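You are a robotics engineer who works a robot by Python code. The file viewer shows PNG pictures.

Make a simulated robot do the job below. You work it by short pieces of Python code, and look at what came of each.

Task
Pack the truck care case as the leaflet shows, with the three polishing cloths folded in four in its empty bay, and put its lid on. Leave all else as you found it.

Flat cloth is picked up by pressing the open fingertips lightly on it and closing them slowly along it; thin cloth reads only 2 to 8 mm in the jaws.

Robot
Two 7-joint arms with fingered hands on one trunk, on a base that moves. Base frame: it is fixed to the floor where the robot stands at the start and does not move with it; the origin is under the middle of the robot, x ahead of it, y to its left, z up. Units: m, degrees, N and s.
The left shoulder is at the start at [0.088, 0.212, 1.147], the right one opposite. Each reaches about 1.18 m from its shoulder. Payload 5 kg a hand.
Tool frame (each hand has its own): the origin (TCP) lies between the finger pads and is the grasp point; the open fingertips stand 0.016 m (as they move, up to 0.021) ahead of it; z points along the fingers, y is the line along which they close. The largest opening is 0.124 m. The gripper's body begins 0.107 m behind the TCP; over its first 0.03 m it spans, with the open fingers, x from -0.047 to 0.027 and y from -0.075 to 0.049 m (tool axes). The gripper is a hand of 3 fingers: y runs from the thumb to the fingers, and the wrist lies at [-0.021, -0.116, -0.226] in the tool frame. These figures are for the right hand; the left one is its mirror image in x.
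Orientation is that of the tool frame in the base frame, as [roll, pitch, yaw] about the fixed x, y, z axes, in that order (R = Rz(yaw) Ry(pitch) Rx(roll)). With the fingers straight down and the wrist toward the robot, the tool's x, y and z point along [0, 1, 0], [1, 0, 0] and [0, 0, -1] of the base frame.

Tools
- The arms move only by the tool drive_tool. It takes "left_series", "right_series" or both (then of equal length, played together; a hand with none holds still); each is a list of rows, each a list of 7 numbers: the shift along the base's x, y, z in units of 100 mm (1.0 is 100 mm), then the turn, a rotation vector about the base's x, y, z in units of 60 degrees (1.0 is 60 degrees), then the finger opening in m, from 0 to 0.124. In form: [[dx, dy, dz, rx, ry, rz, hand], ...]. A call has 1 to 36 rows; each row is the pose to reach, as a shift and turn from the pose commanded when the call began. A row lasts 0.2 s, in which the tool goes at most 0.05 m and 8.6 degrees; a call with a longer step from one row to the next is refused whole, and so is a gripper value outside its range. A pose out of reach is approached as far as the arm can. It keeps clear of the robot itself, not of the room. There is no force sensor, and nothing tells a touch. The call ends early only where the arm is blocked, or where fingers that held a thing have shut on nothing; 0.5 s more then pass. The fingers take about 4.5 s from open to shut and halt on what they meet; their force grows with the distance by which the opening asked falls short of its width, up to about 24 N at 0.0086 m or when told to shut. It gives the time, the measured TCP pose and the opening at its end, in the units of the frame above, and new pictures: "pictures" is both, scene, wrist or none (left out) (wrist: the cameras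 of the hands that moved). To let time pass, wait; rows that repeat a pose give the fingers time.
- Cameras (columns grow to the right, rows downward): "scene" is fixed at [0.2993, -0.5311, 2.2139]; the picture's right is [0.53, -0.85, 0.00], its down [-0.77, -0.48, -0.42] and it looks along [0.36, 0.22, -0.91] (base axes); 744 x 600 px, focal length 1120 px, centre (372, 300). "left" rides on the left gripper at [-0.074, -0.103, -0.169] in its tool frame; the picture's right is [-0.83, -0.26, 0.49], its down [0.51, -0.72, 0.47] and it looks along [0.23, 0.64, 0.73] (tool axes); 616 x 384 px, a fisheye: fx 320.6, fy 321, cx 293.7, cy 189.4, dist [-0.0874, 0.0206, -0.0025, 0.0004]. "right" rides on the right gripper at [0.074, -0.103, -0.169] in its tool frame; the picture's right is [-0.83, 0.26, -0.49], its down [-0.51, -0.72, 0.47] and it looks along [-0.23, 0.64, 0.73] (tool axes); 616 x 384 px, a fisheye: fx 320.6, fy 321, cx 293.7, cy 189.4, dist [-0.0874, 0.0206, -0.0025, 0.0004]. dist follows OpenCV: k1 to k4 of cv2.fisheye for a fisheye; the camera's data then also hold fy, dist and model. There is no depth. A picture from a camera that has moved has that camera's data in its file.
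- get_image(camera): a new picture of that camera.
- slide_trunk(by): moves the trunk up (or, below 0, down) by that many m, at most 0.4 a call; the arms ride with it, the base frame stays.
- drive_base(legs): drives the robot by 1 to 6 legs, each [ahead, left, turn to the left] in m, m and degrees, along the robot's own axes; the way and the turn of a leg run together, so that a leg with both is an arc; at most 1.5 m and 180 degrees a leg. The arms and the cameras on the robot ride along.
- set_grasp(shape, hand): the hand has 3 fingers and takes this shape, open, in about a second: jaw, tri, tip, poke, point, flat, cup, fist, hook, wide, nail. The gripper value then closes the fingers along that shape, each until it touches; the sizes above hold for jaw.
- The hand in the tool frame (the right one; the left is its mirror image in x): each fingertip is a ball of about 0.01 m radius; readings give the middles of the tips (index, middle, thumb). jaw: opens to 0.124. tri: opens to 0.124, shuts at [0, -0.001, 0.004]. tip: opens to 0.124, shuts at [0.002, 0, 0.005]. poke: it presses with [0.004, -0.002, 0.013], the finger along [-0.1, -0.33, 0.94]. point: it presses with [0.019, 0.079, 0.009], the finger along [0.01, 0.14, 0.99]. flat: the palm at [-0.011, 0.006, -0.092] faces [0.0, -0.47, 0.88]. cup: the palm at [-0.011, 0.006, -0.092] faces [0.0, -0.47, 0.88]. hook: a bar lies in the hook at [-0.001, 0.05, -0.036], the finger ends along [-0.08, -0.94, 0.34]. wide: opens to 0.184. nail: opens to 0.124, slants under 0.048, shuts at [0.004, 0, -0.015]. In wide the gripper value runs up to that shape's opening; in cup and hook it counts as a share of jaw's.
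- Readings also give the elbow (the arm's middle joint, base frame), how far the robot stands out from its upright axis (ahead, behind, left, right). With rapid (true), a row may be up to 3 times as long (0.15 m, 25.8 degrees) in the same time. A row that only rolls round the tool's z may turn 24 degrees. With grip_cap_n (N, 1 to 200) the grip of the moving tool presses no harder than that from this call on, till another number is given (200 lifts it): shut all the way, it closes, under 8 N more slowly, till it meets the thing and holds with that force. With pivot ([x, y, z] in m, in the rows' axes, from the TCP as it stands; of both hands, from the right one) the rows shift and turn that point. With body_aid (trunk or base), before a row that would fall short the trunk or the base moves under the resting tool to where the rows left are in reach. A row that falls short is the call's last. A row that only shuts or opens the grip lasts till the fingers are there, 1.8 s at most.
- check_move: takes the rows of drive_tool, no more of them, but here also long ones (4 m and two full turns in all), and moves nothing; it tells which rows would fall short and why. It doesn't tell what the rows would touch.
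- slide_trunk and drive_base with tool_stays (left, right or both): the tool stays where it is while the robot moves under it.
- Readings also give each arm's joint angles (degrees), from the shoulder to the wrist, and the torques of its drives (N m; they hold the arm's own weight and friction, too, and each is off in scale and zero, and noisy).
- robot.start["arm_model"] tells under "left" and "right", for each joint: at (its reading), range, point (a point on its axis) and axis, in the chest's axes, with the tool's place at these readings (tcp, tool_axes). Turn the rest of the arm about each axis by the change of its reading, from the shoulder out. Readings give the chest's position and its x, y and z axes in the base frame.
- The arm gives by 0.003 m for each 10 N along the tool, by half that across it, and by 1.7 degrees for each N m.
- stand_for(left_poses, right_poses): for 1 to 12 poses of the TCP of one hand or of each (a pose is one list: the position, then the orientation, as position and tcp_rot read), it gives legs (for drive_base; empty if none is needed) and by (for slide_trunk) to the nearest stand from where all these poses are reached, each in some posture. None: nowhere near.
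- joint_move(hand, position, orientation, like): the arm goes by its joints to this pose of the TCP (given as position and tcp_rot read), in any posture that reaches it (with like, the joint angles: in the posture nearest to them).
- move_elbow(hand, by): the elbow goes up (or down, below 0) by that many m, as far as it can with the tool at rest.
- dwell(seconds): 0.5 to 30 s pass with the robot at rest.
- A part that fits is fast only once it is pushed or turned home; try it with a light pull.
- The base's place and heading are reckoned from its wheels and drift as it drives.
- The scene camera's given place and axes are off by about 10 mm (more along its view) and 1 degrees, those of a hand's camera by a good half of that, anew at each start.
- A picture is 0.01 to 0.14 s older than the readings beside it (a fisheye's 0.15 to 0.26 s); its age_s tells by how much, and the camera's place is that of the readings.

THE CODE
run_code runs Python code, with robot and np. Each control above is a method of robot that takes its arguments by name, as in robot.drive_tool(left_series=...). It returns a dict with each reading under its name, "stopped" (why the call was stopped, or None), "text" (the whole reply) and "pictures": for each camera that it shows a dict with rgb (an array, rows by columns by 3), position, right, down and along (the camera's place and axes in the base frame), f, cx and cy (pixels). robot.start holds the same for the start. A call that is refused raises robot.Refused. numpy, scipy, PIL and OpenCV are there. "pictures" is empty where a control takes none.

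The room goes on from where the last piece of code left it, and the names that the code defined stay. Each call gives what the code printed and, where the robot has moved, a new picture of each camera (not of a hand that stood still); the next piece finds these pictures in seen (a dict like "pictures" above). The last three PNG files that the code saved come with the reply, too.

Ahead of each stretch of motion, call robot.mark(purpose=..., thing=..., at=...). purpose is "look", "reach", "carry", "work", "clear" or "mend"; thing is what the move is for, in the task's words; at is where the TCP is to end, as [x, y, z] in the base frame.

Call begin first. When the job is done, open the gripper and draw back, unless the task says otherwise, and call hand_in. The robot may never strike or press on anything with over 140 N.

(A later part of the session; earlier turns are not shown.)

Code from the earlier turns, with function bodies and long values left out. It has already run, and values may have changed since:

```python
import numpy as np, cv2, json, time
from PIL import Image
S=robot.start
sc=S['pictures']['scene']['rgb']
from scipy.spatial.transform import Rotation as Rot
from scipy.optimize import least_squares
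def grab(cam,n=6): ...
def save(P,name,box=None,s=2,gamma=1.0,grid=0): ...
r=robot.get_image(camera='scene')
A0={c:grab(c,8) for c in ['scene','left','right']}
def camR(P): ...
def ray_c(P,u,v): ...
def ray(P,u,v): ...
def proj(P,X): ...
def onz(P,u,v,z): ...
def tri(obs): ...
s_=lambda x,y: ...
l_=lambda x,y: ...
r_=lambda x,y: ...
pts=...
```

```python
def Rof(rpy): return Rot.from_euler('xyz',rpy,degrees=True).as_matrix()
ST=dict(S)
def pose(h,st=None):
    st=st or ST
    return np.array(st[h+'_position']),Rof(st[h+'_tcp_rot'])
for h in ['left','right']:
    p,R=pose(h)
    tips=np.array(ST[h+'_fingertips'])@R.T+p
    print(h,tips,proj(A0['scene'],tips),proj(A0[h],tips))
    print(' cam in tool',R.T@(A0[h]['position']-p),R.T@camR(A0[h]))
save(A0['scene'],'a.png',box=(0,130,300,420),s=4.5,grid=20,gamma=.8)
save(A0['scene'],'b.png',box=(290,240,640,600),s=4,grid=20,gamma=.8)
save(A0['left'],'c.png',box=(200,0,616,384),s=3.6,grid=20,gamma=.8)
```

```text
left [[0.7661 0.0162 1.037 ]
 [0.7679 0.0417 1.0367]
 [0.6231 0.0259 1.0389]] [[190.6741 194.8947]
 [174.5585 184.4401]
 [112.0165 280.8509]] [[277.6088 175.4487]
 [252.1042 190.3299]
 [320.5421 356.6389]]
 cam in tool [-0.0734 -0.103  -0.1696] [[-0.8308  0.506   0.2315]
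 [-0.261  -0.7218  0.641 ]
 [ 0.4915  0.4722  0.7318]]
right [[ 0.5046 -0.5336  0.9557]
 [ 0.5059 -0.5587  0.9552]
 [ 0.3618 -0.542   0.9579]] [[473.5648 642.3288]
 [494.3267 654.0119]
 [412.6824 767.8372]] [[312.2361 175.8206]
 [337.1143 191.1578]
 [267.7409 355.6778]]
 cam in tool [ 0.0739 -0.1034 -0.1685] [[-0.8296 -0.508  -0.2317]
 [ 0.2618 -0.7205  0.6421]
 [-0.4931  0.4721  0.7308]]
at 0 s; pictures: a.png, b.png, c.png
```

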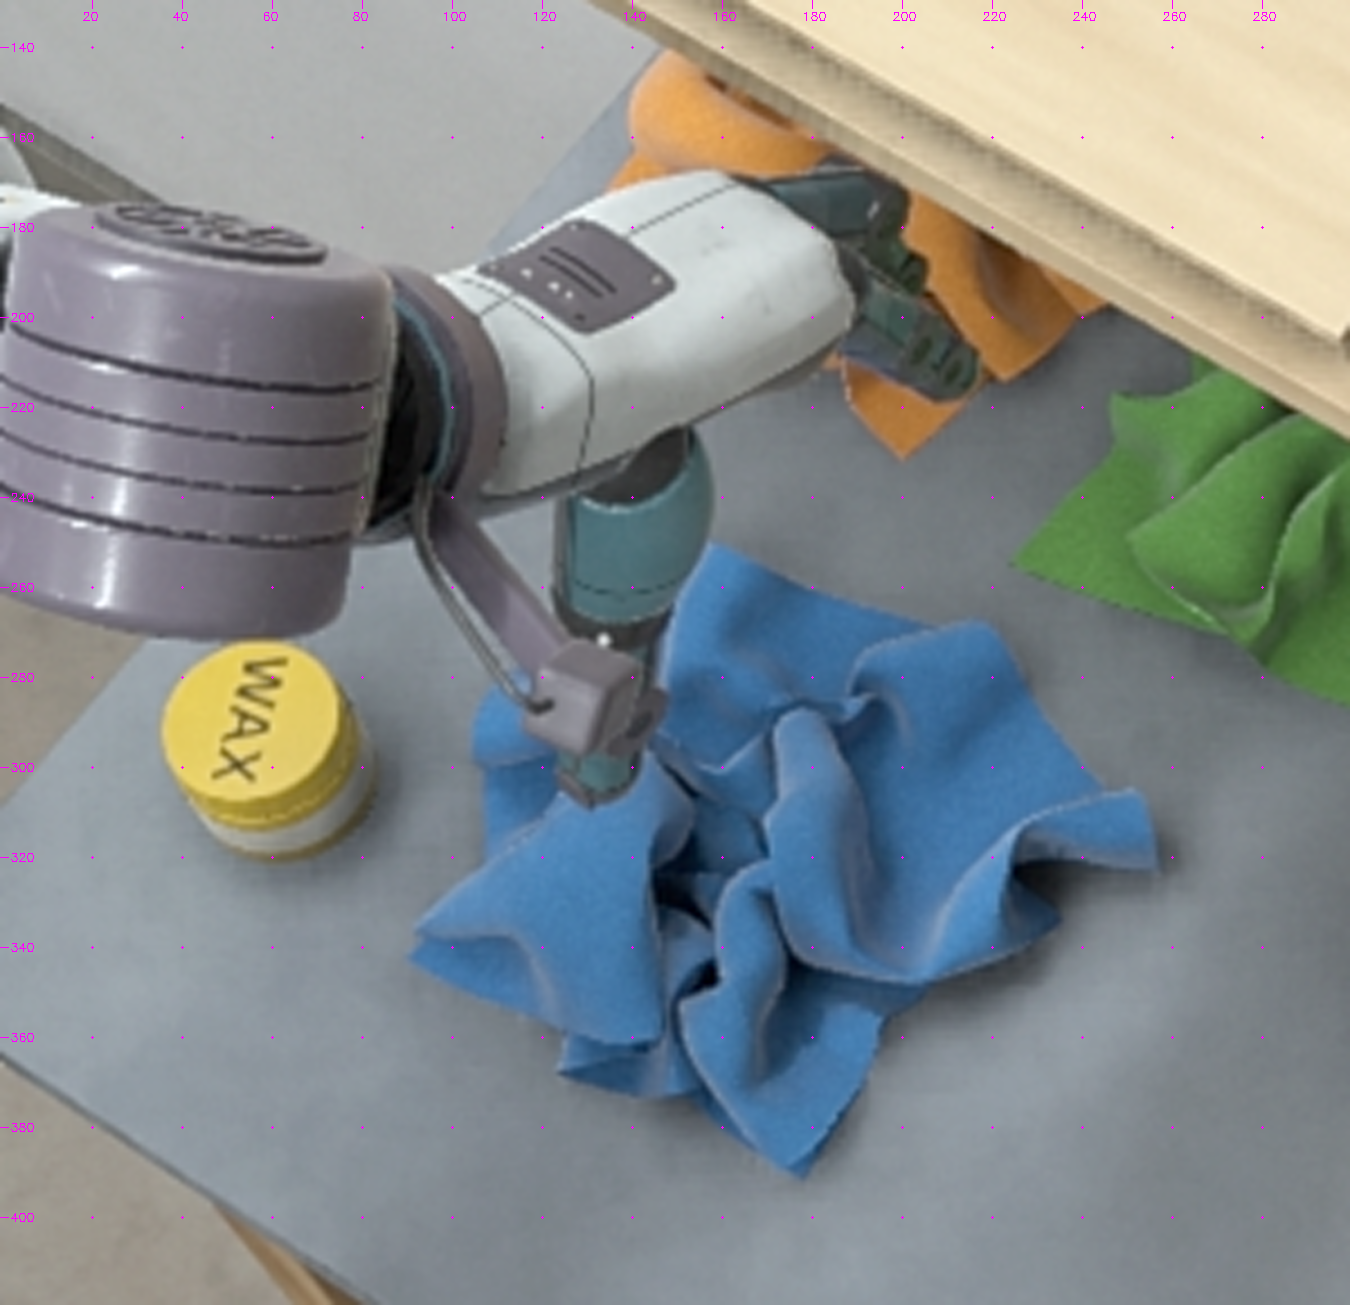

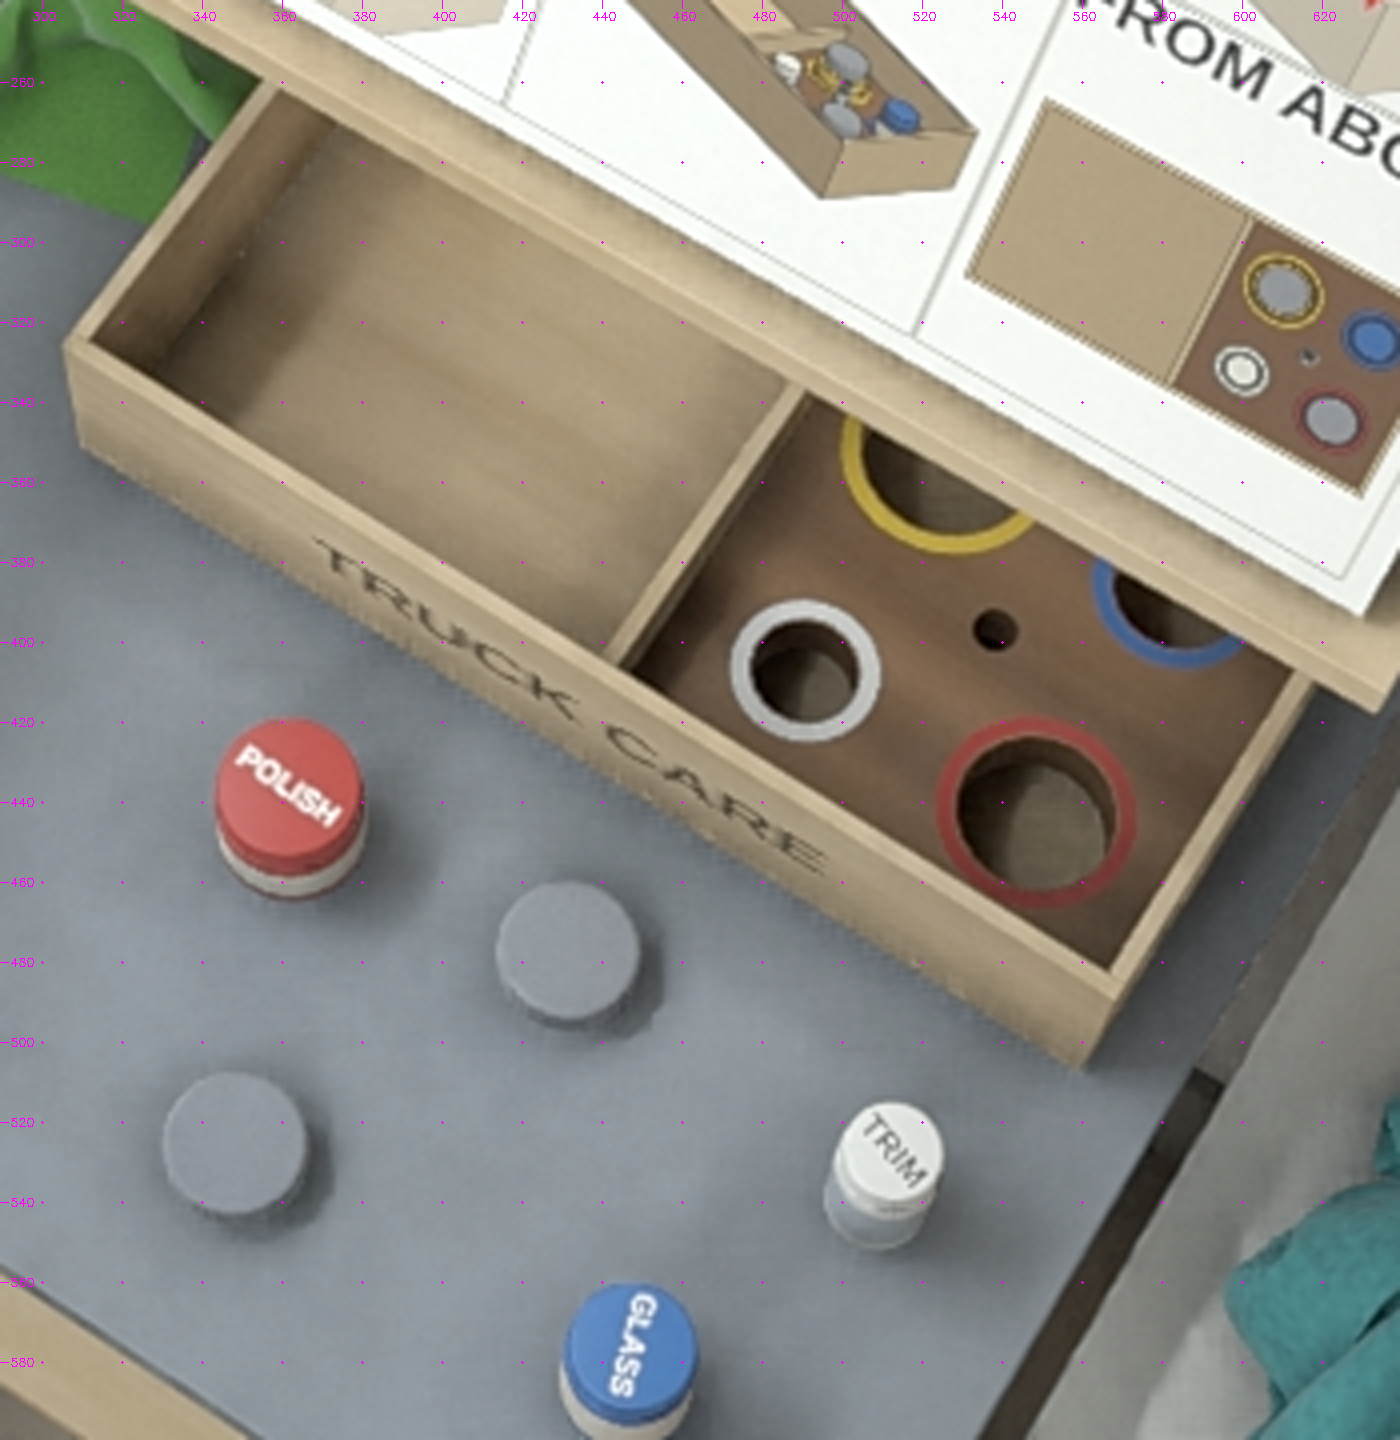

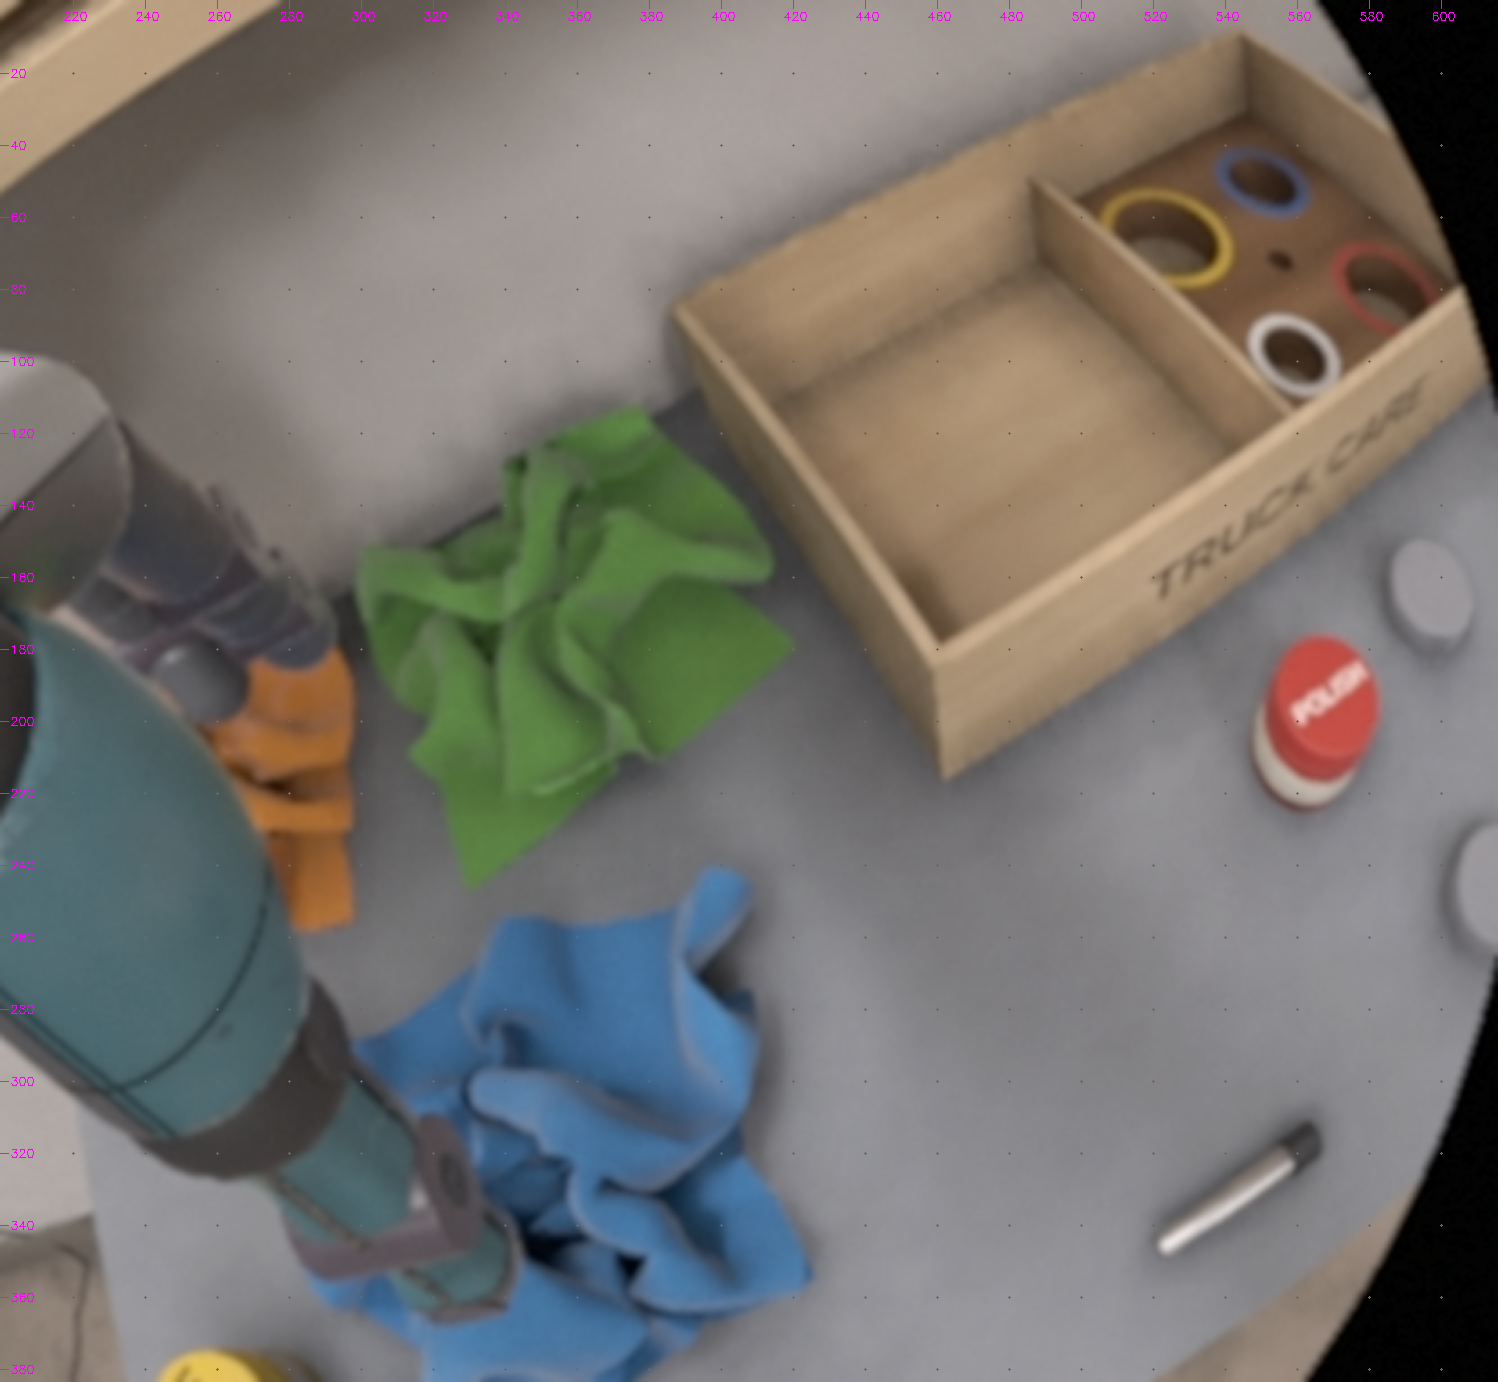

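```python
VIEWS={}   # name -> (cam,P,state)
OBS=[]     # (view, point, u, v, sigma)
FIX=[]     # (view, X world, u,v, sigma)  known points
CONS=[]    # functions of the point dict
CAL={c:np.zeros(6) for c in ['scene','left','right']}
VC={}
def corr(P,c,vc=None):
    Q=dict(P); R=camR(P); U,_,Vt=np.linalg.svd(R); R=U@Vt
    R2=R@Rot.from_rotvec(c[3:]).as_matrix(); p=P['position']+R@c[:3]
    if vc is not None:
        R2=Rot.from_rotvec(vc[3:]).as_matrix()@R2; p=p+vc[:3]
    Q['position']=p; Q['right'],Q['down'],Q['along']=R2.T
    return Q
def C(P,cam): return corr(P,CAL[cam])
def V(name):
    cam,P=VIEWS[name][:2]; return corr(P,CAL[cam],VC.get(name))
PT={}
def ba(verbose=True,vsig=(0.002,0.25)):
    names=sorted({o[1] for o in OBS}); hv=[v for v in VIEWS if VIEWS[v][0]!='scene']
    for n in names:
        if n not in PT:
            ob=[(V(o[0]),o[2],o[3]) for o in OBS if o[1]==n]
            PT[n]=tri(ob)[0] if len(ob)>1 else onz(*ob[0],0.82)
    cams=['scene','left','right']
    x0=np.concatenate([CAL[c] for c in cams]+[VC.get(v,np.zeros(6)) for v in hv]+[PT[n] for n in names])
    def unpack(x):
        cal={c:x[6*i:6*i+6] for i,c in enumerate(cams)}; k=18
        vc={v:x[k+6*i:k+6*i+6] for i,v in enumerate(hv)}; k+=6*len(hv)
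        pt={n:x[k+3*i:k+3*i+3] for i,n in enumerate(names)}
        return cal,vc,pt
    byv={v:[o for o in OBS if o[0]==v] for v in VIEWS}
    def res(x):
        cal,vc,pt=unpack(x); r=[]
        for v in VIEWS:
            cam,P=VIEWS[v][:2]; Q=corr(P,cal[cam],vc.get(v)); ob=byv[v]
            if ob:
                r.append(((proj(Q,np.array([pt[o[1]] for o in ob]))-np.array([o[2:4] for o in ob]))/np.array([[o[4]] for o in ob])).ravel())
        for v,X,u,w,s in FIX:
            cam,P=VIEWS[v][:2]; r.append((proj(corr(P,cal[cam]),X)-[u,w])/s)
        for f in CONS: r.append(np.atleast_1d(f(pt)))
        r.append(cal['scene']/np.r_[.008,.008,.015,[np.radians(1)]*3])
        for c in ['left','right']: r.append(cal[c]/np.r_[[.004]*3,[np.radians(.6)]*3])
        for v in hv: r.append(vc[v]/np.r_[[vsig[0]]*3,[np.radians(vsig[1])]*3])
        return np.concatenate(r)
    so=least_squares(res,x0,loss='soft_l1',f_scale=2.5,x_scale=0.01)
    cal,vc,pt=unpack(so.x); CAL.update(cal);VC.update(vc);PT.update(pt)
    if verbose:
        print('cost',so.cost)
        for c in cams: print(c,cal[c][:3]*1000,np.degrees(cal[c][3:]))
        for v in hv: print(v,vc[v][:3]*1000,np.degrees(vc[v][3:]))
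        for n in names: print(n,pt[n],[(o[0],np.round(proj(V(o[0]),pt[n])-o[2:4],1).tolist()) for o in OBS if o[1]==n])
        for v,X,u,w,s in FIX: print('fix',v,proj(C(VIEWS[v][1],VIEWS[v][0]),X)-[u,w])
VIEWS.update(s0=('scene',A0['scene']),l0=('left',A0['left']),r0=('right',A0['right']))
def add(view,d,box=(0,0),s=1,sig=0.8):
    for n,(x,y) in d.items(): OBS.append((view,n,box[0]+x/s-.5,box[1]+y/s-.5,sig))
add('s0',{'polish':(289,787),'pad1':(568,948),'pad2':(235,1141),'glass':(632,1346),'trim':(891,1152),'cFLt':(65,342),'cFLb':(82,446),'cFRt':(1120,995),'cFRb':(1086,1069),'white':(805,670),'red':(1036,811),'hole':(995,630)},(290,240),4)
add('s0',{'blueA':(805,1178),'greenA':(1012,566),'orangeA':(905,459),'blueB':(715,543),'blueC':(1157,871)},(0,130),4.5,1.2)
add('s0',{'gtip':(443,935),'ghead':(517,982)},s=2,sig=1.5)
add('l0',{'polish':(1327,694),'pad1':(1432,591),'cFLt':(936,662),'cFLb':(945,781),'cBLt':(672,310),'cBRt':(1243,31),'yellow':(1167,238),'blue':(1263,181),'white':(1294,355),'red':(1385,288),'hole':(1280,260),'greenA':(474,890),'orangeA':(353,922),'blueA':(813,1277),'blueB':(352,1043)},(200,0),3.6)
add('l0',{'gtip':(1165,1248),'ghead':(1303,1141)},(200,0),3.6,1.5)
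add('r0',{'polish':(360,85),'pad1':(482,194),'pad2':(291,248),'glass':(551,329),'trim':(690,263),'cFLb':(287,27),'cFRt':(793,206),'cFRb':(725,298),'cBRt':(853,101),'yellow':(656,73),'blue':(749,133),'blueA':(53,55)},s=2.5)
add('r0',{'gtip':(72,148),'ghead':(120,184)},s=2.5,sig=1.5)
OBS[:]=[o for o in OBS if o[1]!='blueC']
p,R=pose('left'); tl=np.array(ST['left_fingertips'])@R.T+p
p,R=pose('right'); tr=np.array(ST['right_fingertips'])@R.T+p
FIX+= [('s0',tl[0],210,211,4),('s0',tl[2],132,301,4),('l0',tl[0],281,176,3),('l0',tl[1],255.5,189.5,2),('l0',tl[2],328,353,4),('r0',tr[0],312,182,3),('r0',tr[1],337,196,2),('r0',tr[2],267,361,4)]
def eqz(ns,s=.0007): CONS.append(lambda p:np.array([p[n][2]-p[ns[0]][2] for n in ns[1:]])/s)
def vert(a,b): CONS.append(lambda p:(p[a][:2]-p[b][:2])/.0007)
eqz(['cFLt','cFRt','cBRt','cBLt']); eqz(['cFLb','cFRb']); eqz(['pad1','pad2']); eqz(['white','red','yellow','blue','hole']); eqz(['cFLb','greenA','orangeA'],.003)
vert('cFLt','cFLb'); vert('cFRt','cFRb')
CONS.append(lambda p:(p['cFLt']+p['cBRt']-p['cFRt']-p['cBLt'])/.0007)
CONS.append(lambda p:np.dot(p['cFLt']-p['cFRt'],p['cBRt']-p['cFRt'])/.4/.0007)
ba()
```

```text
cost 28.694429300424996
scene [  2.3981  -0.7899 -10.6202] [ 0.7174 -0.8752  0.306 ]
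left [-3.9226 -0.2325 -3.2   ] [-0.1182  0.1878 -0.4637]
right [-1.535  -4.2591  1.2467] [-0.1324  0.3813 -0.1482]
l0 [-0.251   0.3925  1.054 ] [-0.0722 -0.0049  0.0961]
r0 [ 0.1542  0.8254 -0.7867] [-0.0488  0.0529 -0.0548]
blue [ 0.8841 -0.4741  0.8469] [('l0', [0.1, 0.1]), ('r0', [0.1, -0.2])]
blueA [ 0.6057 -0.0065  0.8159] [('s0', [-2.0, -1.2]), ('l0', [0.5, 0.2]), ('r0', [1.3, 0.4])]
blueB [0.7284 0.0879 0.9118] [('s0', [2.6, 5.5]), ('l0', [-1.6, 0.0])]
cBLt [ 0.9486 -0.135   0.8995] [('l0', [0.3, 0.0])]
cBRt [ 0.9344 -0.5264  0.8993] [('l0', [-0.3, -0.3]), ('r0', [0.1, 0.6])]
cFLb [ 0.7489 -0.1281  0.8128] [('s0', [0.3, -0.1]), ('l0', [0.1, -0.7]), ('r0', [-1.2, -0.1])]
cFLt [ 0.749  -0.1282  0.8993] [('s0', [0.2, -0.2]), ('l0', [0.0, 0.7])]
cFRb [ 0.7351 -0.5201  0.8129] [('s0', [-0.7, -0.0]), ('r0', [-0.5, -0.2])]
cFRt [ 0.7349 -0.5195  0.8991] [('s0', [-0.1, -0.5]), ('r0', [1.6, 0.6])]
ghead [ 0.5475 -0.1808  0.8231] [('s0', [0.1, 0.2]), ('l0', [-0.1, 0.7]), ('r0', [0.8, -0.3])]
glass [ 0.5703 -0.4462  0.8769] [('s0', [0.2, 0.1]), ('r0', [-0.2, -0.1])]
greenA [0.8094 0.0579 0.813 ] [('s0', [0.1, -0.4]), ('l0', [0.1, 0.2])]
gtip [ 0.5483 -0.1206  0.8206] [('s0', [-0.5, 0.1]), ('l0', [0.0, -0.7]), ('r0', [-0.3, 0.1])]
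hole [ 0.839  -0.4281  0.847 ] [('s0', [0.1, -0.0]), ('l0', [-0.1, 0.2])]
orangeA [0.8232 0.1116 0.8125] [('s0', [-1.0, -0.9]), ('l0', [0.6, -0.1])]
pad1 [ 0.6779 -0.3617  0.8288] [('s0', [-0.2, 0.6]), ('l0', [-0.6, -0.4]), ('r0', [-0.0, -0.2])]
pad2 [ 0.5697 -0.3039  0.8288] [('s0', [-0.1, -0.0]), ('r0', [0.1, 0.0])]
polish [ 0.6696 -0.2626  0.8602] [('s0', [0.1, -0.3]), ('l0', [0.2, -0.1]), ('r0', [-0.3, 0.2])]
red [ 0.7915 -0.4685  0.847 ] [('s0', [0.2, -0.1]), ('l0', [-0.0, 0.4])]
trim [ 0.6618 -0.484   0.8774] [('s0', [0.5, 0.3]), ('r0', [-0.5, -0.4])]
white [ 0.7945 -0.382   0.8469] [('s0', [0.0, 0.0]), ('l0', [-0.0, 0.1])]
yellow [ 0.8867 -0.3867  0.8468] [('l0', [0.3, -0.3]), ('r0', [-0.2, -0.2])]
fix s0 [-2.6639  0.6076]
fix s0 [-1.9598 -3.9493]
fix l0 [ 0.755  -0.8429]
fix l0 [0.7215 0.1518]
fix l0 [-3.5087  0.8071]
fix r0 [ 0.1663 -1.5225]
fix r0 [ 0.0209 -0.225 ]
fix r0 [1.1891 0.8449]
at 0 s; pictures: none, as the robot has not moved
```

```python
ZT=0.813
def ortho(P,z,xr=(0.45,1.0),yr=(-0.62,0.35),res=0.0007,name=None,grid=0.05,gamma=0.8,marks=None):
    xs=np.arange(xr[1],xr[0],-res); ys=np.arange(yr[1],yr[0],-res)
    X,Y=np.meshgrid(xs,ys,indexing='ij')
    uv=proj(P,np.stack([X,Y,np.full_like(X,z)],-1)).astype(np.float32)
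    im=cv2.remap(P['rgb'],uv[...,0],uv[...,1],cv2.INTER_CUBIC)
    if gamma!=1: im=(255*(im/255.)**gamma).astype(np.uint8)
    if grid:
        for x in np.arange(np.ceil(xr[0]/grid),np.floor(xr[1]/grid)+1)*grid:
            r=int(round((xr[1]-x)/res)); cv2.putText(im,'%.2f'%x,(2,r+4),0,.45,(255,0,255),1)
            for y in np.arange(np.ceil(yr[0]/grid),np.floor(yr[1]/grid)+1)*grid:
                c=int(round((yr[1]-y)/res)); cv2.drawMarker(im,(c,r),(255,0,255),0,5,1)
        for y in np.arange(np.ceil(yr[0]/grid),np.floor(yr[1]/grid)+1)*grid:
            c=int(round((yr[1]-y)/res)); cv2.putText(im,'%.2f'%y,(c-18,14),0,.45,(255,0,255),1)
    for m in (marks or []):
        c=(int(round((yr[1]-m[1])/res)),int(round((xr[1]-m[0])/res)))
        cv2.circle(im,c,int(round(m[2]/res)) if len(m)>2 else 3,(255,255,0),1)
    if name: Image.fromarray(im).save(name)
    return im
ortho(V('s0'),ZT,name='a.png'); ortho(V('l0'),ZT,name='b.png'); ortho(V('r0'),ZT,xr=(0.4,1.0),yr=(-0.9,0.1),name='c.png')
s2=lambda x,y:(V('s0'),x/2-.5,y/2-.5); l2=lambda x,y:(V('l0'),x/2.5-.5,y/2.5-.5)
print(tri([s2(333,60),l2(191,148)]),tri([s2(340,92),l2(232,184)]))
# shelf front edge: intersect the plane seen from scene with rays of the left camera
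def line_tri(Pa,a1,a2,Pb,bs):
    o,d1=ray(Pa,*a1);_,d2=ray(Pa,*a2);n=np.cross(d1,d2)
    out=[]
    for b in bs:
        ob,db=ray(Pb,*b); out.append(ob+db*((o-ob)@n)/(db@n))
    return np.array(out)
f=lambda x,y:(x/2-.5,y/2-.5); g=lambda x,y:(x/2.5-.5,y/2.5-.5)
print('shelf lower front',line_tri(V('s0'),f(29,127),f(1270,836),V('l0'),[g(700,0),g(500,130),g(300,315)]))
print('shelf upper front',line_tri(V('s0'),f(23,115),f(1274,822),V('l0'),[g(605,0),g(400,140),g(250,280)]))
print('lid upper front',line_tri(V('s0'),f(40,97),f(596,410),V('l0'),[g(480,0),g(300,140),g(200,230)]))
```

```text
(array([0.8652, 0.1117, 1.2157]), [array([0.1, 0. ]), array([-0.1,  0.1])]) (array([0.8623, 0.1099, 1.1914]), [array([0.2, 0. ]), array([-0.1,  0.1])])
shelf lower front [[ 0.7556 -0.0557  1.1626]
 [ 0.7561 -0.0045  1.1639]
 [ 0.7582  0.066   1.1623]]
shelf upper front [[ 0.7568 -0.0397  1.1744]
 [ 0.7561  0.0132  1.178 ]
 [ 0.7561  0.0658  1.1802]]
lid upper front [[ 0.765  -0.0188  1.1903]
 [ 0.7641  0.0329  1.1945]
 [ 0.7627  0.0683  1.1992]]
at 0 s; pictures: a.png, b.png, c.png
```

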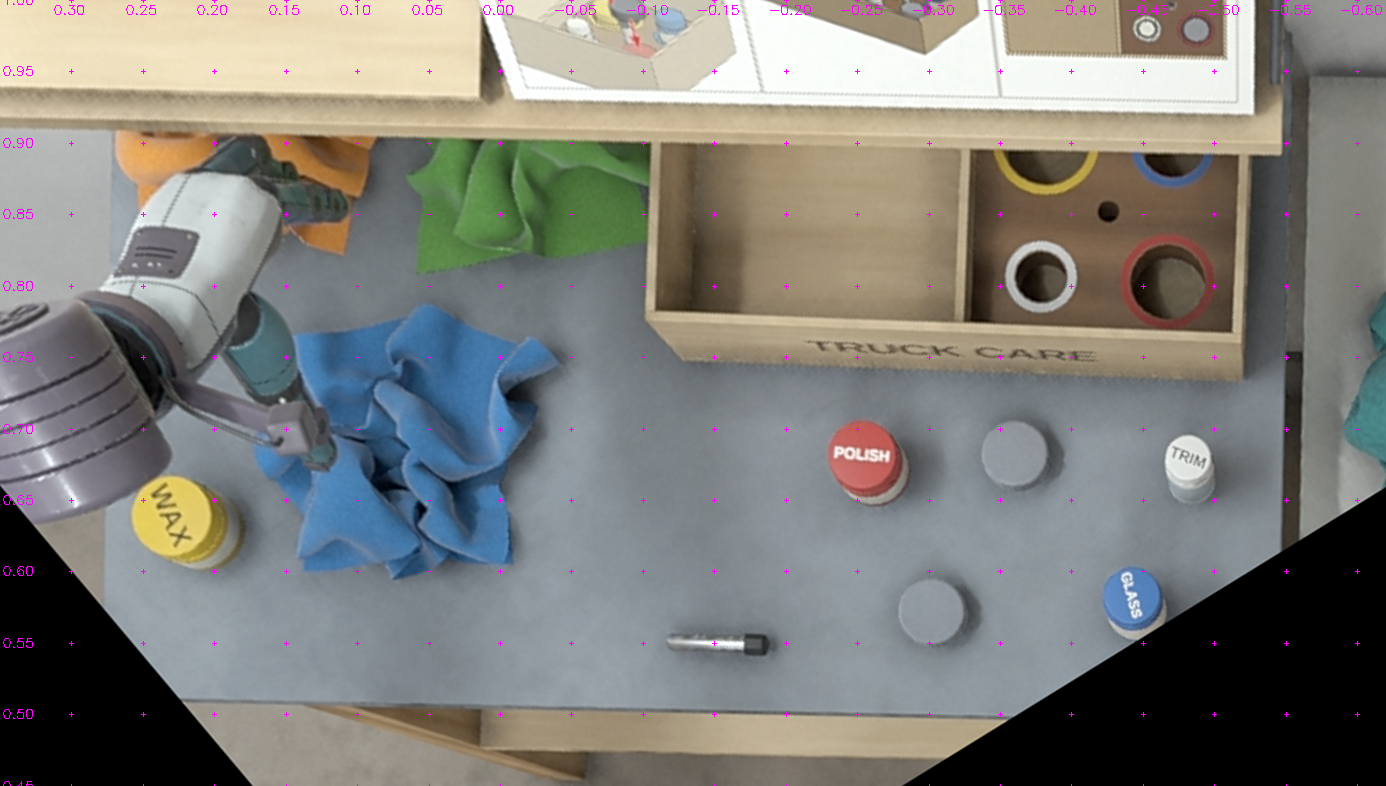

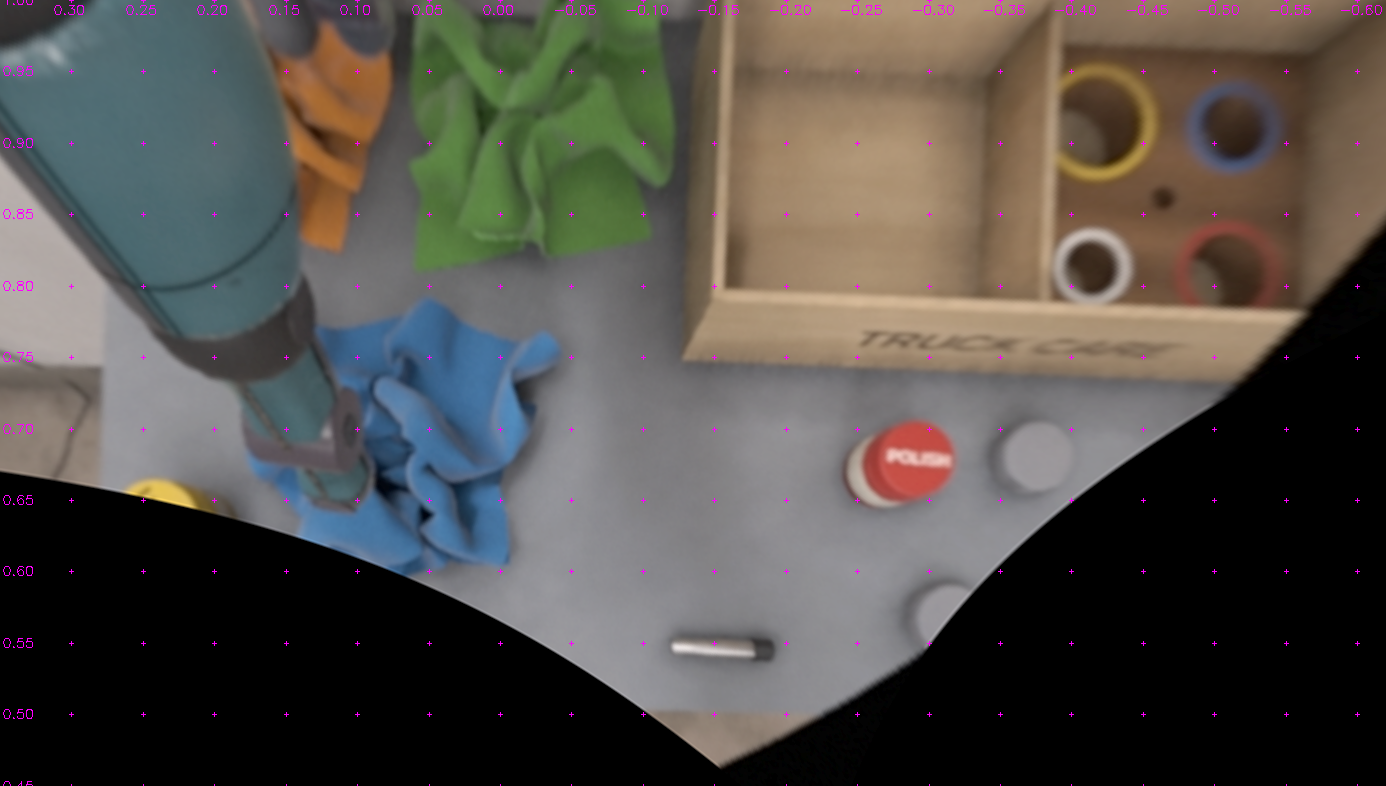

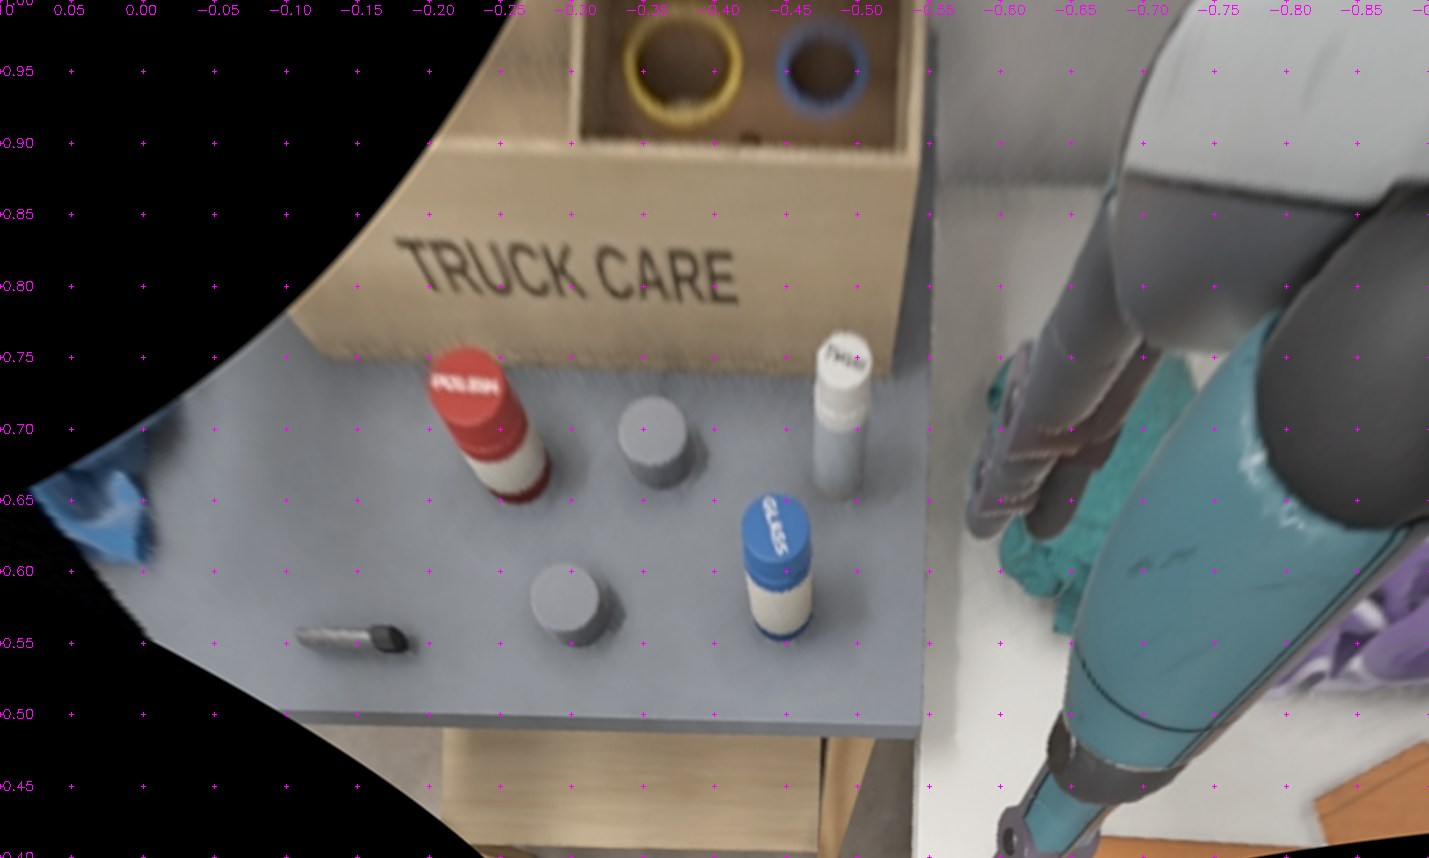

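```python
AM=S['arm_model']
def unit(v): v=np.asarray(v,float); return v/np.linalg.norm(v)
def orthon(R): U,_,Vt=np.linalg.svd(R); return U@Vt
def fk(h,q,st=None):
    st=st or ST; m=AM[h]
    Rc=orthon(np.array(st['chest axes']).T); pc=np.array(st['chest position'])
    R=Rc.copy(); t=pc.copy(); pts=[];axs=[]
    for i in range(7):
        a=unit(m['axis'][i]); p=np.array(m['point'][i])
        pts.append(R@p+t); axs.append(R@a)
        Ri=Rot.from_rotvec(a*np.radians(q[i]-m['at'][i])).as_matrix()
        t=t+R@(p-Ri@p); R=R@Ri
    return R@np.array(m['tcp'])+t, R@orthon(np.array(m['tool_axes']).T), np.array(pts),np.array(axs)
def ik(h,p,R,q0,iters=60,st=None):
    q=np.array(q0,float); rg=np.array(AM[h]['range'])
    for i in range(iters):
        pp,RR,pts,axs=fk(h,q,st)
        e=np.r_[p-pp,0.25*Rot.from_matrix(R@RR.T).as_rotvec()]
        if np.linalg.norm(e)<2e-4: break
        J=np.r_[np.cross(axs,pp-pts).T,0.25*axs.T]
        w=np.ones(7)
        for k in range(3):
            Jw=J*w
            dq=w*(Jw.T@np.linalg.solve(Jw@Jw.T+1e-4*np.eye(6),e))
            dq*=min(1,0.2/np.abs(dq).max()); qn=q+np.degrees(dq)
            bad=((qn<rg[:,0]+2)|(qn>rg[:,1]-2))&(w>0)
            if not bad.any(): break
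            w[bad]=0
        q=np.clip(qn,rg[:,0]+2,rg[:,1]-2)
    return q,np.linalg.norm(e)
R0=np.array([[0,1,0],[1,0,0],[0,0,-1.]]).T
def rz(a): return Rot.from_euler('z',a,degrees=True).as_matrix()
def rx(a): return Rot.from_euler('x',a,degrees=True).as_matrix()
def ry(a): return Rot.from_euler('y',a,degrees=True).as_matrix()
def ori(yaw=0,fwd=0,side=0):
    # yaw of the closing line from +x; fwd: fingers point towards +closing line; side: fingers point to the left of it
    return rz(yaw)@ry(-fwd)@rx(side)@R0
CMD={h:[*pose(h),0.124] for h in ['left','right']}
def row(h,p,R,g):
    p0,Rr,_=CMD[h]
    return [*((np.asarray(p)-p0)/0.1),*(Rot.from_matrix(R@Rr.T).as_rotvec(degrees=True)/60),float(g)]
def chk(h,wps):
    r=robot.check_move(**{h+'_series':[[float(x) for x in row(h,p,R,0.05)] for p,R in wps]}); return r
for h in ['left','right']:
    p,R,pts,axs=fk(h,ST[h+'_joint angles']); print(p,pts[3],pts[5],R.T@(pts[5]-p),R.T@axs[6])
r=chk('left',[([.548,-.18,.9],ori(0,0,45)),([.548,-.18,.825],ori(0,0,45)),([.6,-.25,.98],ori(0,0,0)),([.839,-.428,.93],ori(20,0,-45))])
print(r)
r=chk('right',[([.548,-.18,.9],ori(0,0,45)),([.548,-.18,.825],ori(0,0,45)),([.6,-.25,.98],ori(0,0,0)),([.839,-.428,.93],ori(45,0,-45))])
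print(r)
```

```text
[0.6958 0.0265 1.0412] [0.4929 0.4684 1.1644] [0.5804 0.0464 1.267 ] [ 0.0213 -0.1157 -0.2255] [-0.     -0.6018 -0.7986]
[ 0.4338 -0.5421  0.9597] [ 0.0388 -0.504   1.5243] [ 0.3172 -0.5632  1.1847] [-0.0214 -0.1158 -0.2255] [0.     0.6018 0.7987]
{'stopped': None, 'text': 'every row is in reach\nleft fingertips at the last pose, as now bent (base frame): [[0.909, -0.412, 0.934], [0.904, -0.396, 0.915], [0.772, -0.454, 0.929]]', 'every row is in reach': '', 'left fingertips at the last pose, as now bent (base frame)': [[0.909, -0.412, 0.934], [0.904, -0.396, 0.915], [0.772, -0.454, 0.929]], 'pictures': {}}
{'stopped': None, 'text': 'every row is in reach\nright fingertips at the last pose, as now bent (base frame): [[0.887, -0.375, 0.921], [0.9, -0.388, 0.938], [0.789, -0.48, 0.929]]', 'every row is in reach': '', 'right fingertips at the last pose, as now bent (base frame)': [[0.887, -0.375, 0.921], [0.9, -0.388, 0.938], [0.789, -0.48, 0.929]], 'pictures': {}}
at 0 s; pictures: scene
```

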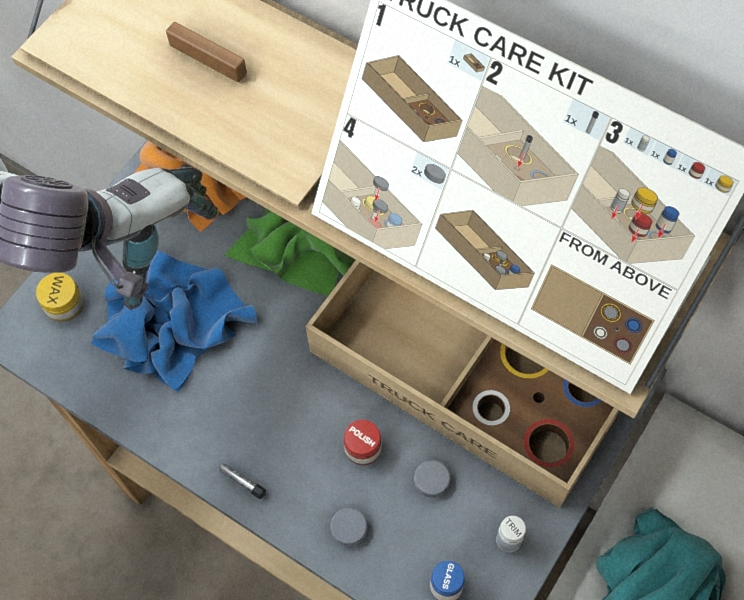

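```python
from scipy.spatial.transform import Slerp
from scipy.ndimage import uniform_filter1d
def plan(wl=None,wr=None,v=0.2,w=36,blend=0.5):
    # waypoints: (p,R,g[,v]); None keeps the former value
    W={h:x for h,x in (('left',wl),('right',wr)) if x}
    n=len(next(iter(W.values()))); K={}
    for h,x in W.items():
        assert len(x)==n
        k=[tuple(CMD[h])]
        for y in x: k.append(tuple(k[-1][i] if y[i] is None else (np.asarray(y[i],float) if i<2 else y[i]) for i in range(3)))
        K[h]=k
    T=[0]
    for i in range(n):
        t=0.05
        for h in W:
            vv=W[h][i][3] if len(W[h][i])>3 else v
            a,b=K[h][i],K[h][i+1]
            t=max(t,np.linalg.norm(a[0]-b[0])/vv,np.degrees(Rot.from_matrix(b[1]@a[1].T).magnitude())/(w*min(1,max(vv/v,0.5))))
            if len(W[h][i])>4: t=max(t,W[h][i][4])
        T.append(T[-1]+t)
    T=np.array(T); N=int(np.ceil((T[-1]+blend)/0.2-1e-6)); T*=(N*0.2-blend)/T[-1]
    ts=np.arange(-100,N*20+101)*0.01; tt=np.clip(ts-blend/2,0,T[-1]); out={}
    for h,k in K.items():
        P=np.stack([np.interp(tt,T,[x[0][j] for x in k]) for j in range(3)],1)
        Q=Slerp(T,Rot.from_matrix([x[1] for x in k]))(tt).as_quat()
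        for i in range(1,len(Q)):
            if Q[i]@Q[i-1]<0: Q[i]*=-1
        G=np.interp(np.clip(ts,0,T[-1]),T,[x[2] for x in k])
        m=max(1,int(blend*100))|1
        P=uniform_filter1d(P,m,axis=0,mode='nearest'); Q=uniform_filter1d(Q,m,axis=0,mode='nearest')
        idx=100+20*np.arange(1,N+1)
        out[h]=[(P[i],Rot.from_quat(Q[i]).as_matrix(),float(G[i])) for i in idx]
        out[h][-1]=k[-1]
    return out
def boxd(p,lo,hi): return np.linalg.norm(np.maximum(0,np.maximum(np.array(lo)-p,p-np.array(hi))),axis=-1)
def body(h,p,R):
    sx=1 if h=='right' else -1
    S_=[((-.0214,-.1158,-.2255),.067),((-.021,-.083,-.182),.045),((-.015,-.05,-.14),.036),((-.01,-.02,-.11),.034),((-.003,.02,-.085),.032),((.074,-.103,-.169),.028),((0,-.04,-.09),.025)]
    return np.array([p+R@(np.array(c)*[sx,1,1]) for c,r in S_]),np.array([r for c,r in S_])
def sim(pl,step=0):
    for h,rows in pl.items():
        q=np.array(ST[h+'_joint angles']); ms=mc=mt=9; me=0; mq=0
        for i,(p,R,g) in enumerate(rows):
            q2,e=ik(h,p,R,q); mq=max(mq,np.abs(q2-q).max()); q=q2; me=max(me,e)
            c,r=body(h,p,R); pts=fk(h,q)[2]
            fa=pts[5]+np.linspace(0,1,6)[:,None]*(pts[3]-pts[5]); c=np.r_[c,fa]; r=np.r_[r,[.05]*6]
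            ds=(boxd(c,(.753,-.54,1.16),(1.0,.32,1.182))-r).min(); dc=(boxd(c,(.737,-.527,.8),(.95,-.128,.9))-r).min(); dt=(boxd(c,(.5,-.55,.78),(1,.28,ZT))-r).min()
            ms=min(ms,ds);mc=min(mc,dc);mt=min(mt,dt)
            if step and (i%step==0 or i==len(rows)-1): print(h,i,p,np.round(q),'elbow',pts[3].round(2),'wrist',pts[5].round(3),'%.3f %.3f %.3f'%(ds,dc,dt))
        print(h,len(rows),'rows; clear shelf %.3f case %.3f table %.3f; ik err %.4f; max dq %.0f'%(ms,mc,mt,me,mq),np.round(q))
def upd(r):
    ST.update({k:v for k,v in r.items() if k!='pictures'})
def show(hs=('left','right')):
    for h in hs:
        p,R=pose(h)
        print(h,'pos',p,'dev mm',((p-CMD[h][0])*1000).round(1),'deg',Rot.from_matrix(R@CMD[h][1].T).as_rotvec(degrees=True).round(1),'grip',ST[h+'_grip_width'],'q',ST[h+'_joint angles'],'elbow',ST[h+'_elbow'],'tau',ST[h+'_joint torques'])
def run(pl,quiet=False,**kw):
    N=len(next(iter(pl.values()))); k=0
    nch=int(np.ceil(N/36)); sz=int(np.ceil(N/nch))
    while k<N:
        a={h+'_series':[[float(x) for x in row(h,*w)] for w in pl[h][k:k+sz]] for h in pl}
        r=robot.drive_tool(**a,**kw); upd(r)
        for h in pl: CMD[h]=list(pl[h][min(k+sz,N)-1])
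        bad=r['stopped'] or any(np.linalg.norm(pose(h)[0]-CMD[h][0])>0.012 for h in pl)
        if bad:
            print('STOPPED',r['stopped'],r['text']); show(pl)
            for h in pl: CMD[h]=[*pose(h),CMD[h][2]]
            raise RuntimeError('stopped')
        k+=sz
    if not quiet: print('t',r['time'],'chest',r['chest position']); show(pl)
    return r
def go(wl=None,wr=None,v=0.2,w=36,blend=0.5,**kw): return run(plan(wl,wr,v,w,blend),**kw)
def grip(l=None,r=None,n=1,**kw):
    return run({h:[(CMD[h][0],CMD[h][1],g)]*n for h,g in (('left',l),('right',r)) if g is not None},**kw)
def mark(purpose,thing,at): robot.mark(purpose=purpose,thing=thing,at=[round(float(x),4) for x in at])
for a,yw in [(40,0),(40,30)]:
    pl=plan([([.548,-.2,.88],ori(0,0,a),.04),([.548,-.18,.825],None,None),([.56,-.18,.9],None,None),([.72,-.35,.98],ori(yw,0,a-90),None),([.839,-.428,.93],None,None),([.839,-.428,.885],None,None)])
    sim(pl,4)
```

```text
left 0 [0.6918 0.0202 1.0373] [124.  35. -76. 119.  61. -97.  77.] elbow [0.5  0.46 1.17] wrist [0.576 0.036 1.263] 0.024 0.237 0.277
left 4 [ 0.6272 -0.0787  0.9667] [ 130.   16.  -92.  116.   61. -109.   89.] elbow [0.55 0.31 1.21] wrist [ 0.511 -0.131  1.187] 0.122 0.143 0.203
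left 8 [ 0.5574 -0.1833  0.8843] [ 136.  -10. -108.  103.   72. -112.   97.] elbow [0.54 0.1  1.24] wrist [ 0.442 -0.304  1.076] 0.166 0.136 0.109
left 12 [ 0.5637 -0.1855  0.8936] [ 136.  -10. -107.  103.   73. -111.   96.] elbow [0.54 0.1  1.24] wrist [ 0.448 -0.305  1.086] 0.168 0.134 0.118
left 16 [ 0.6119 -0.2352  0.926 ] [134.  -0. -99. 104.  65. -97. 101.] elbow [0.56 0.17 1.24] wrist [ 0.496 -0.256  1.151] 0.152 0.120 0.165
left 20 [ 0.6616 -0.2879  0.9508] [128.   8. -93. 105.  54. -78. 108.] elbow [0.57 0.24 1.18] wrist [ 0.546 -0.201  1.16 ] 0.115 0.110 0.186
left 24 [ 0.7124 -0.3412  0.9744] [117.  12. -87. 102.  40. -58. 118.] elbow [0.56 0.27 1.1 ] wrist [ 0.597 -0.168  1.12 ] 0.094 0.101 0.188
left 28 [ 0.8181 -0.4143  0.9352] [114.   2. -88.  78.  40. -42. 112.] elbow [0.56 0.19 1.07] wrist [ 0.702 -0.228  1.064] 0.042 0.056 0.143
left 31 [ 0.839 -0.428  0.885] [111.  -1. -89.  71.  39. -37. 111.] elbow [0.55 0.17 1.05] wrist [ 0.723 -0.242  1.014] 0.082 0.005 0.092
left 32 rows; clear shelf 0.024 case 0.005 table 0.071; ik err 0.0001; max dq 8 [111.  -1. -89.  71.  39. -37. 111.]
left 0 [0.6917 0.0201 1.0372] [124.  35. -76. 119.  61. -97.  77.] elbow [0.5  0.46 1.17] wrist [0.576 0.036 1.263] 0.024 0.237 0.277
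left 4 [ 0.626  -0.0806  0.9653] [ 131.   16.  -92.  116.   61. -109.   89.] elbow [0.55 0.31 1.21] wrist [ 0.51  -0.134  1.185] 0.124 0.142 0.202
left 8 [ 0.556  -0.1848  0.8803] [ 135.  -10. -108.  103.   72. -112.   97.] elbow [0.54 0.09 1.24] wrist [ 0.44  -0.306  1.071] 0.165 0.136 0.104
left 12 [ 0.5657 -0.187   0.8974] [ 137.  -10. -107.  102.   72. -112.   97.] elbow [0.54 0.1  1.24] wrist [ 0.449 -0.306  1.09 ] 0.168 0.134 0.123
left 16 [ 0.6133 -0.2366  0.9267] [ 135.   -3. -101.  103.   64. -103.  111.] elbow [0.55 0.15 1.24] wrist [ 0.481 -0.278  1.14 ] 0.157 0.125 0.167
left 20 [ 0.6618 -0.2882  0.9509] [131.   1. -97. 104.  51. -93. 129.] elbow [0.56 0.18 1.21] wrist [ 0.504 -0.251  1.147] 0.124 0.120 0.188
left 24 [ 0.7112 -0.3401  0.9743] [124.   2. -95. 103.  34. -84. 149.] elbow [0.57 0.19 1.16] wrist [ 0.524 -0.245  1.118] 0.106 0.107 0.188
left 28 [ 0.8172 -0.4137  0.9357] [120.  -6. -96.  80.  28. -70. 149.] elbow [0.56 0.13 1.11] wrist [ 0.624 -0.31   1.064] 0.060 0.056 0.143
left 31 [ 0.839 -0.428  0.885] [116.  -9. -98.  72.  26. -66. 149.] elbow [0.55 0.1  1.09] wrist [ 0.646 -0.324  1.014] 0.090 0.005 0.092
left 32 rows; clear shelf 0.024 case 0.005 table 0.073; ik err 0.0001; max dq 8 [116.  -9. -98.  72.  26. -66. 149.]
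at 0 s; pictures: none, as the robot has not moved
```

```python
mark('reach','tyre gauge',[.548,-.178,.824])
r=robot.set_grasp(shape='tip',hand='left'); upd(r); print(r['text'])
```

```text
time: 0.9
left_position: [0.6955, 0.0259, 1.0415]
left_tcp_rot: [180.0, -0.3, 90.1]
left_grip_width: 0.1191
left_shape: tip
left_fingertips: [[-0.0007, 0.067, 0.0042], [0.013, -0.0038, -0.0511], [0.0001, -0.0724, 0.0025]]
left_joint angles: [124.3, 36.5, -75.6, 118.6, 61.3, -96.4, 76.8]
left_joint torques: [36.33, -0.14, 21.99, -2.76, -1.46, 0.61, -0.12]
left_elbow: [0.493, 0.468, 1.1651]
right_position: [0.4337, -0.5423, 0.9597]
right_tcp_rot: [179.8, 0.2, 90.2]
right_grip_width: 0.1238
right_shape: jaw
right_fingertips: [[0.0085, 0.0708, 0.0042], [-0.0166, 0.072, 0.0048], [0.0006, -0.072, 0.0015]]
right_joint angles: [43.9, 145.8, -51.7, 134.8, 35.3, 3.7, 85.3]
right_joint torques: [7.93, 28.42, 10.09, -8.25, 0.08, 0.41, -0.27]
right_elbow: [0.039, -0.504, 1.524]
trunk travel left (down, up): [-0.339, 0.224]
robot x, y, heading: [-0.0036, 0.0012, -0.2]
stands out: [0.77, 0.29, 0.55, 0.64]
chest position: [0.0712, 0.0, 1.1579]
chest axes: [[0.8377, 0.0001, -0.5461], [-0.0001, 1.0, 0.0], [0.5461, 0.0, 0.8377]]
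at 1 s; pictures: scene, left
```

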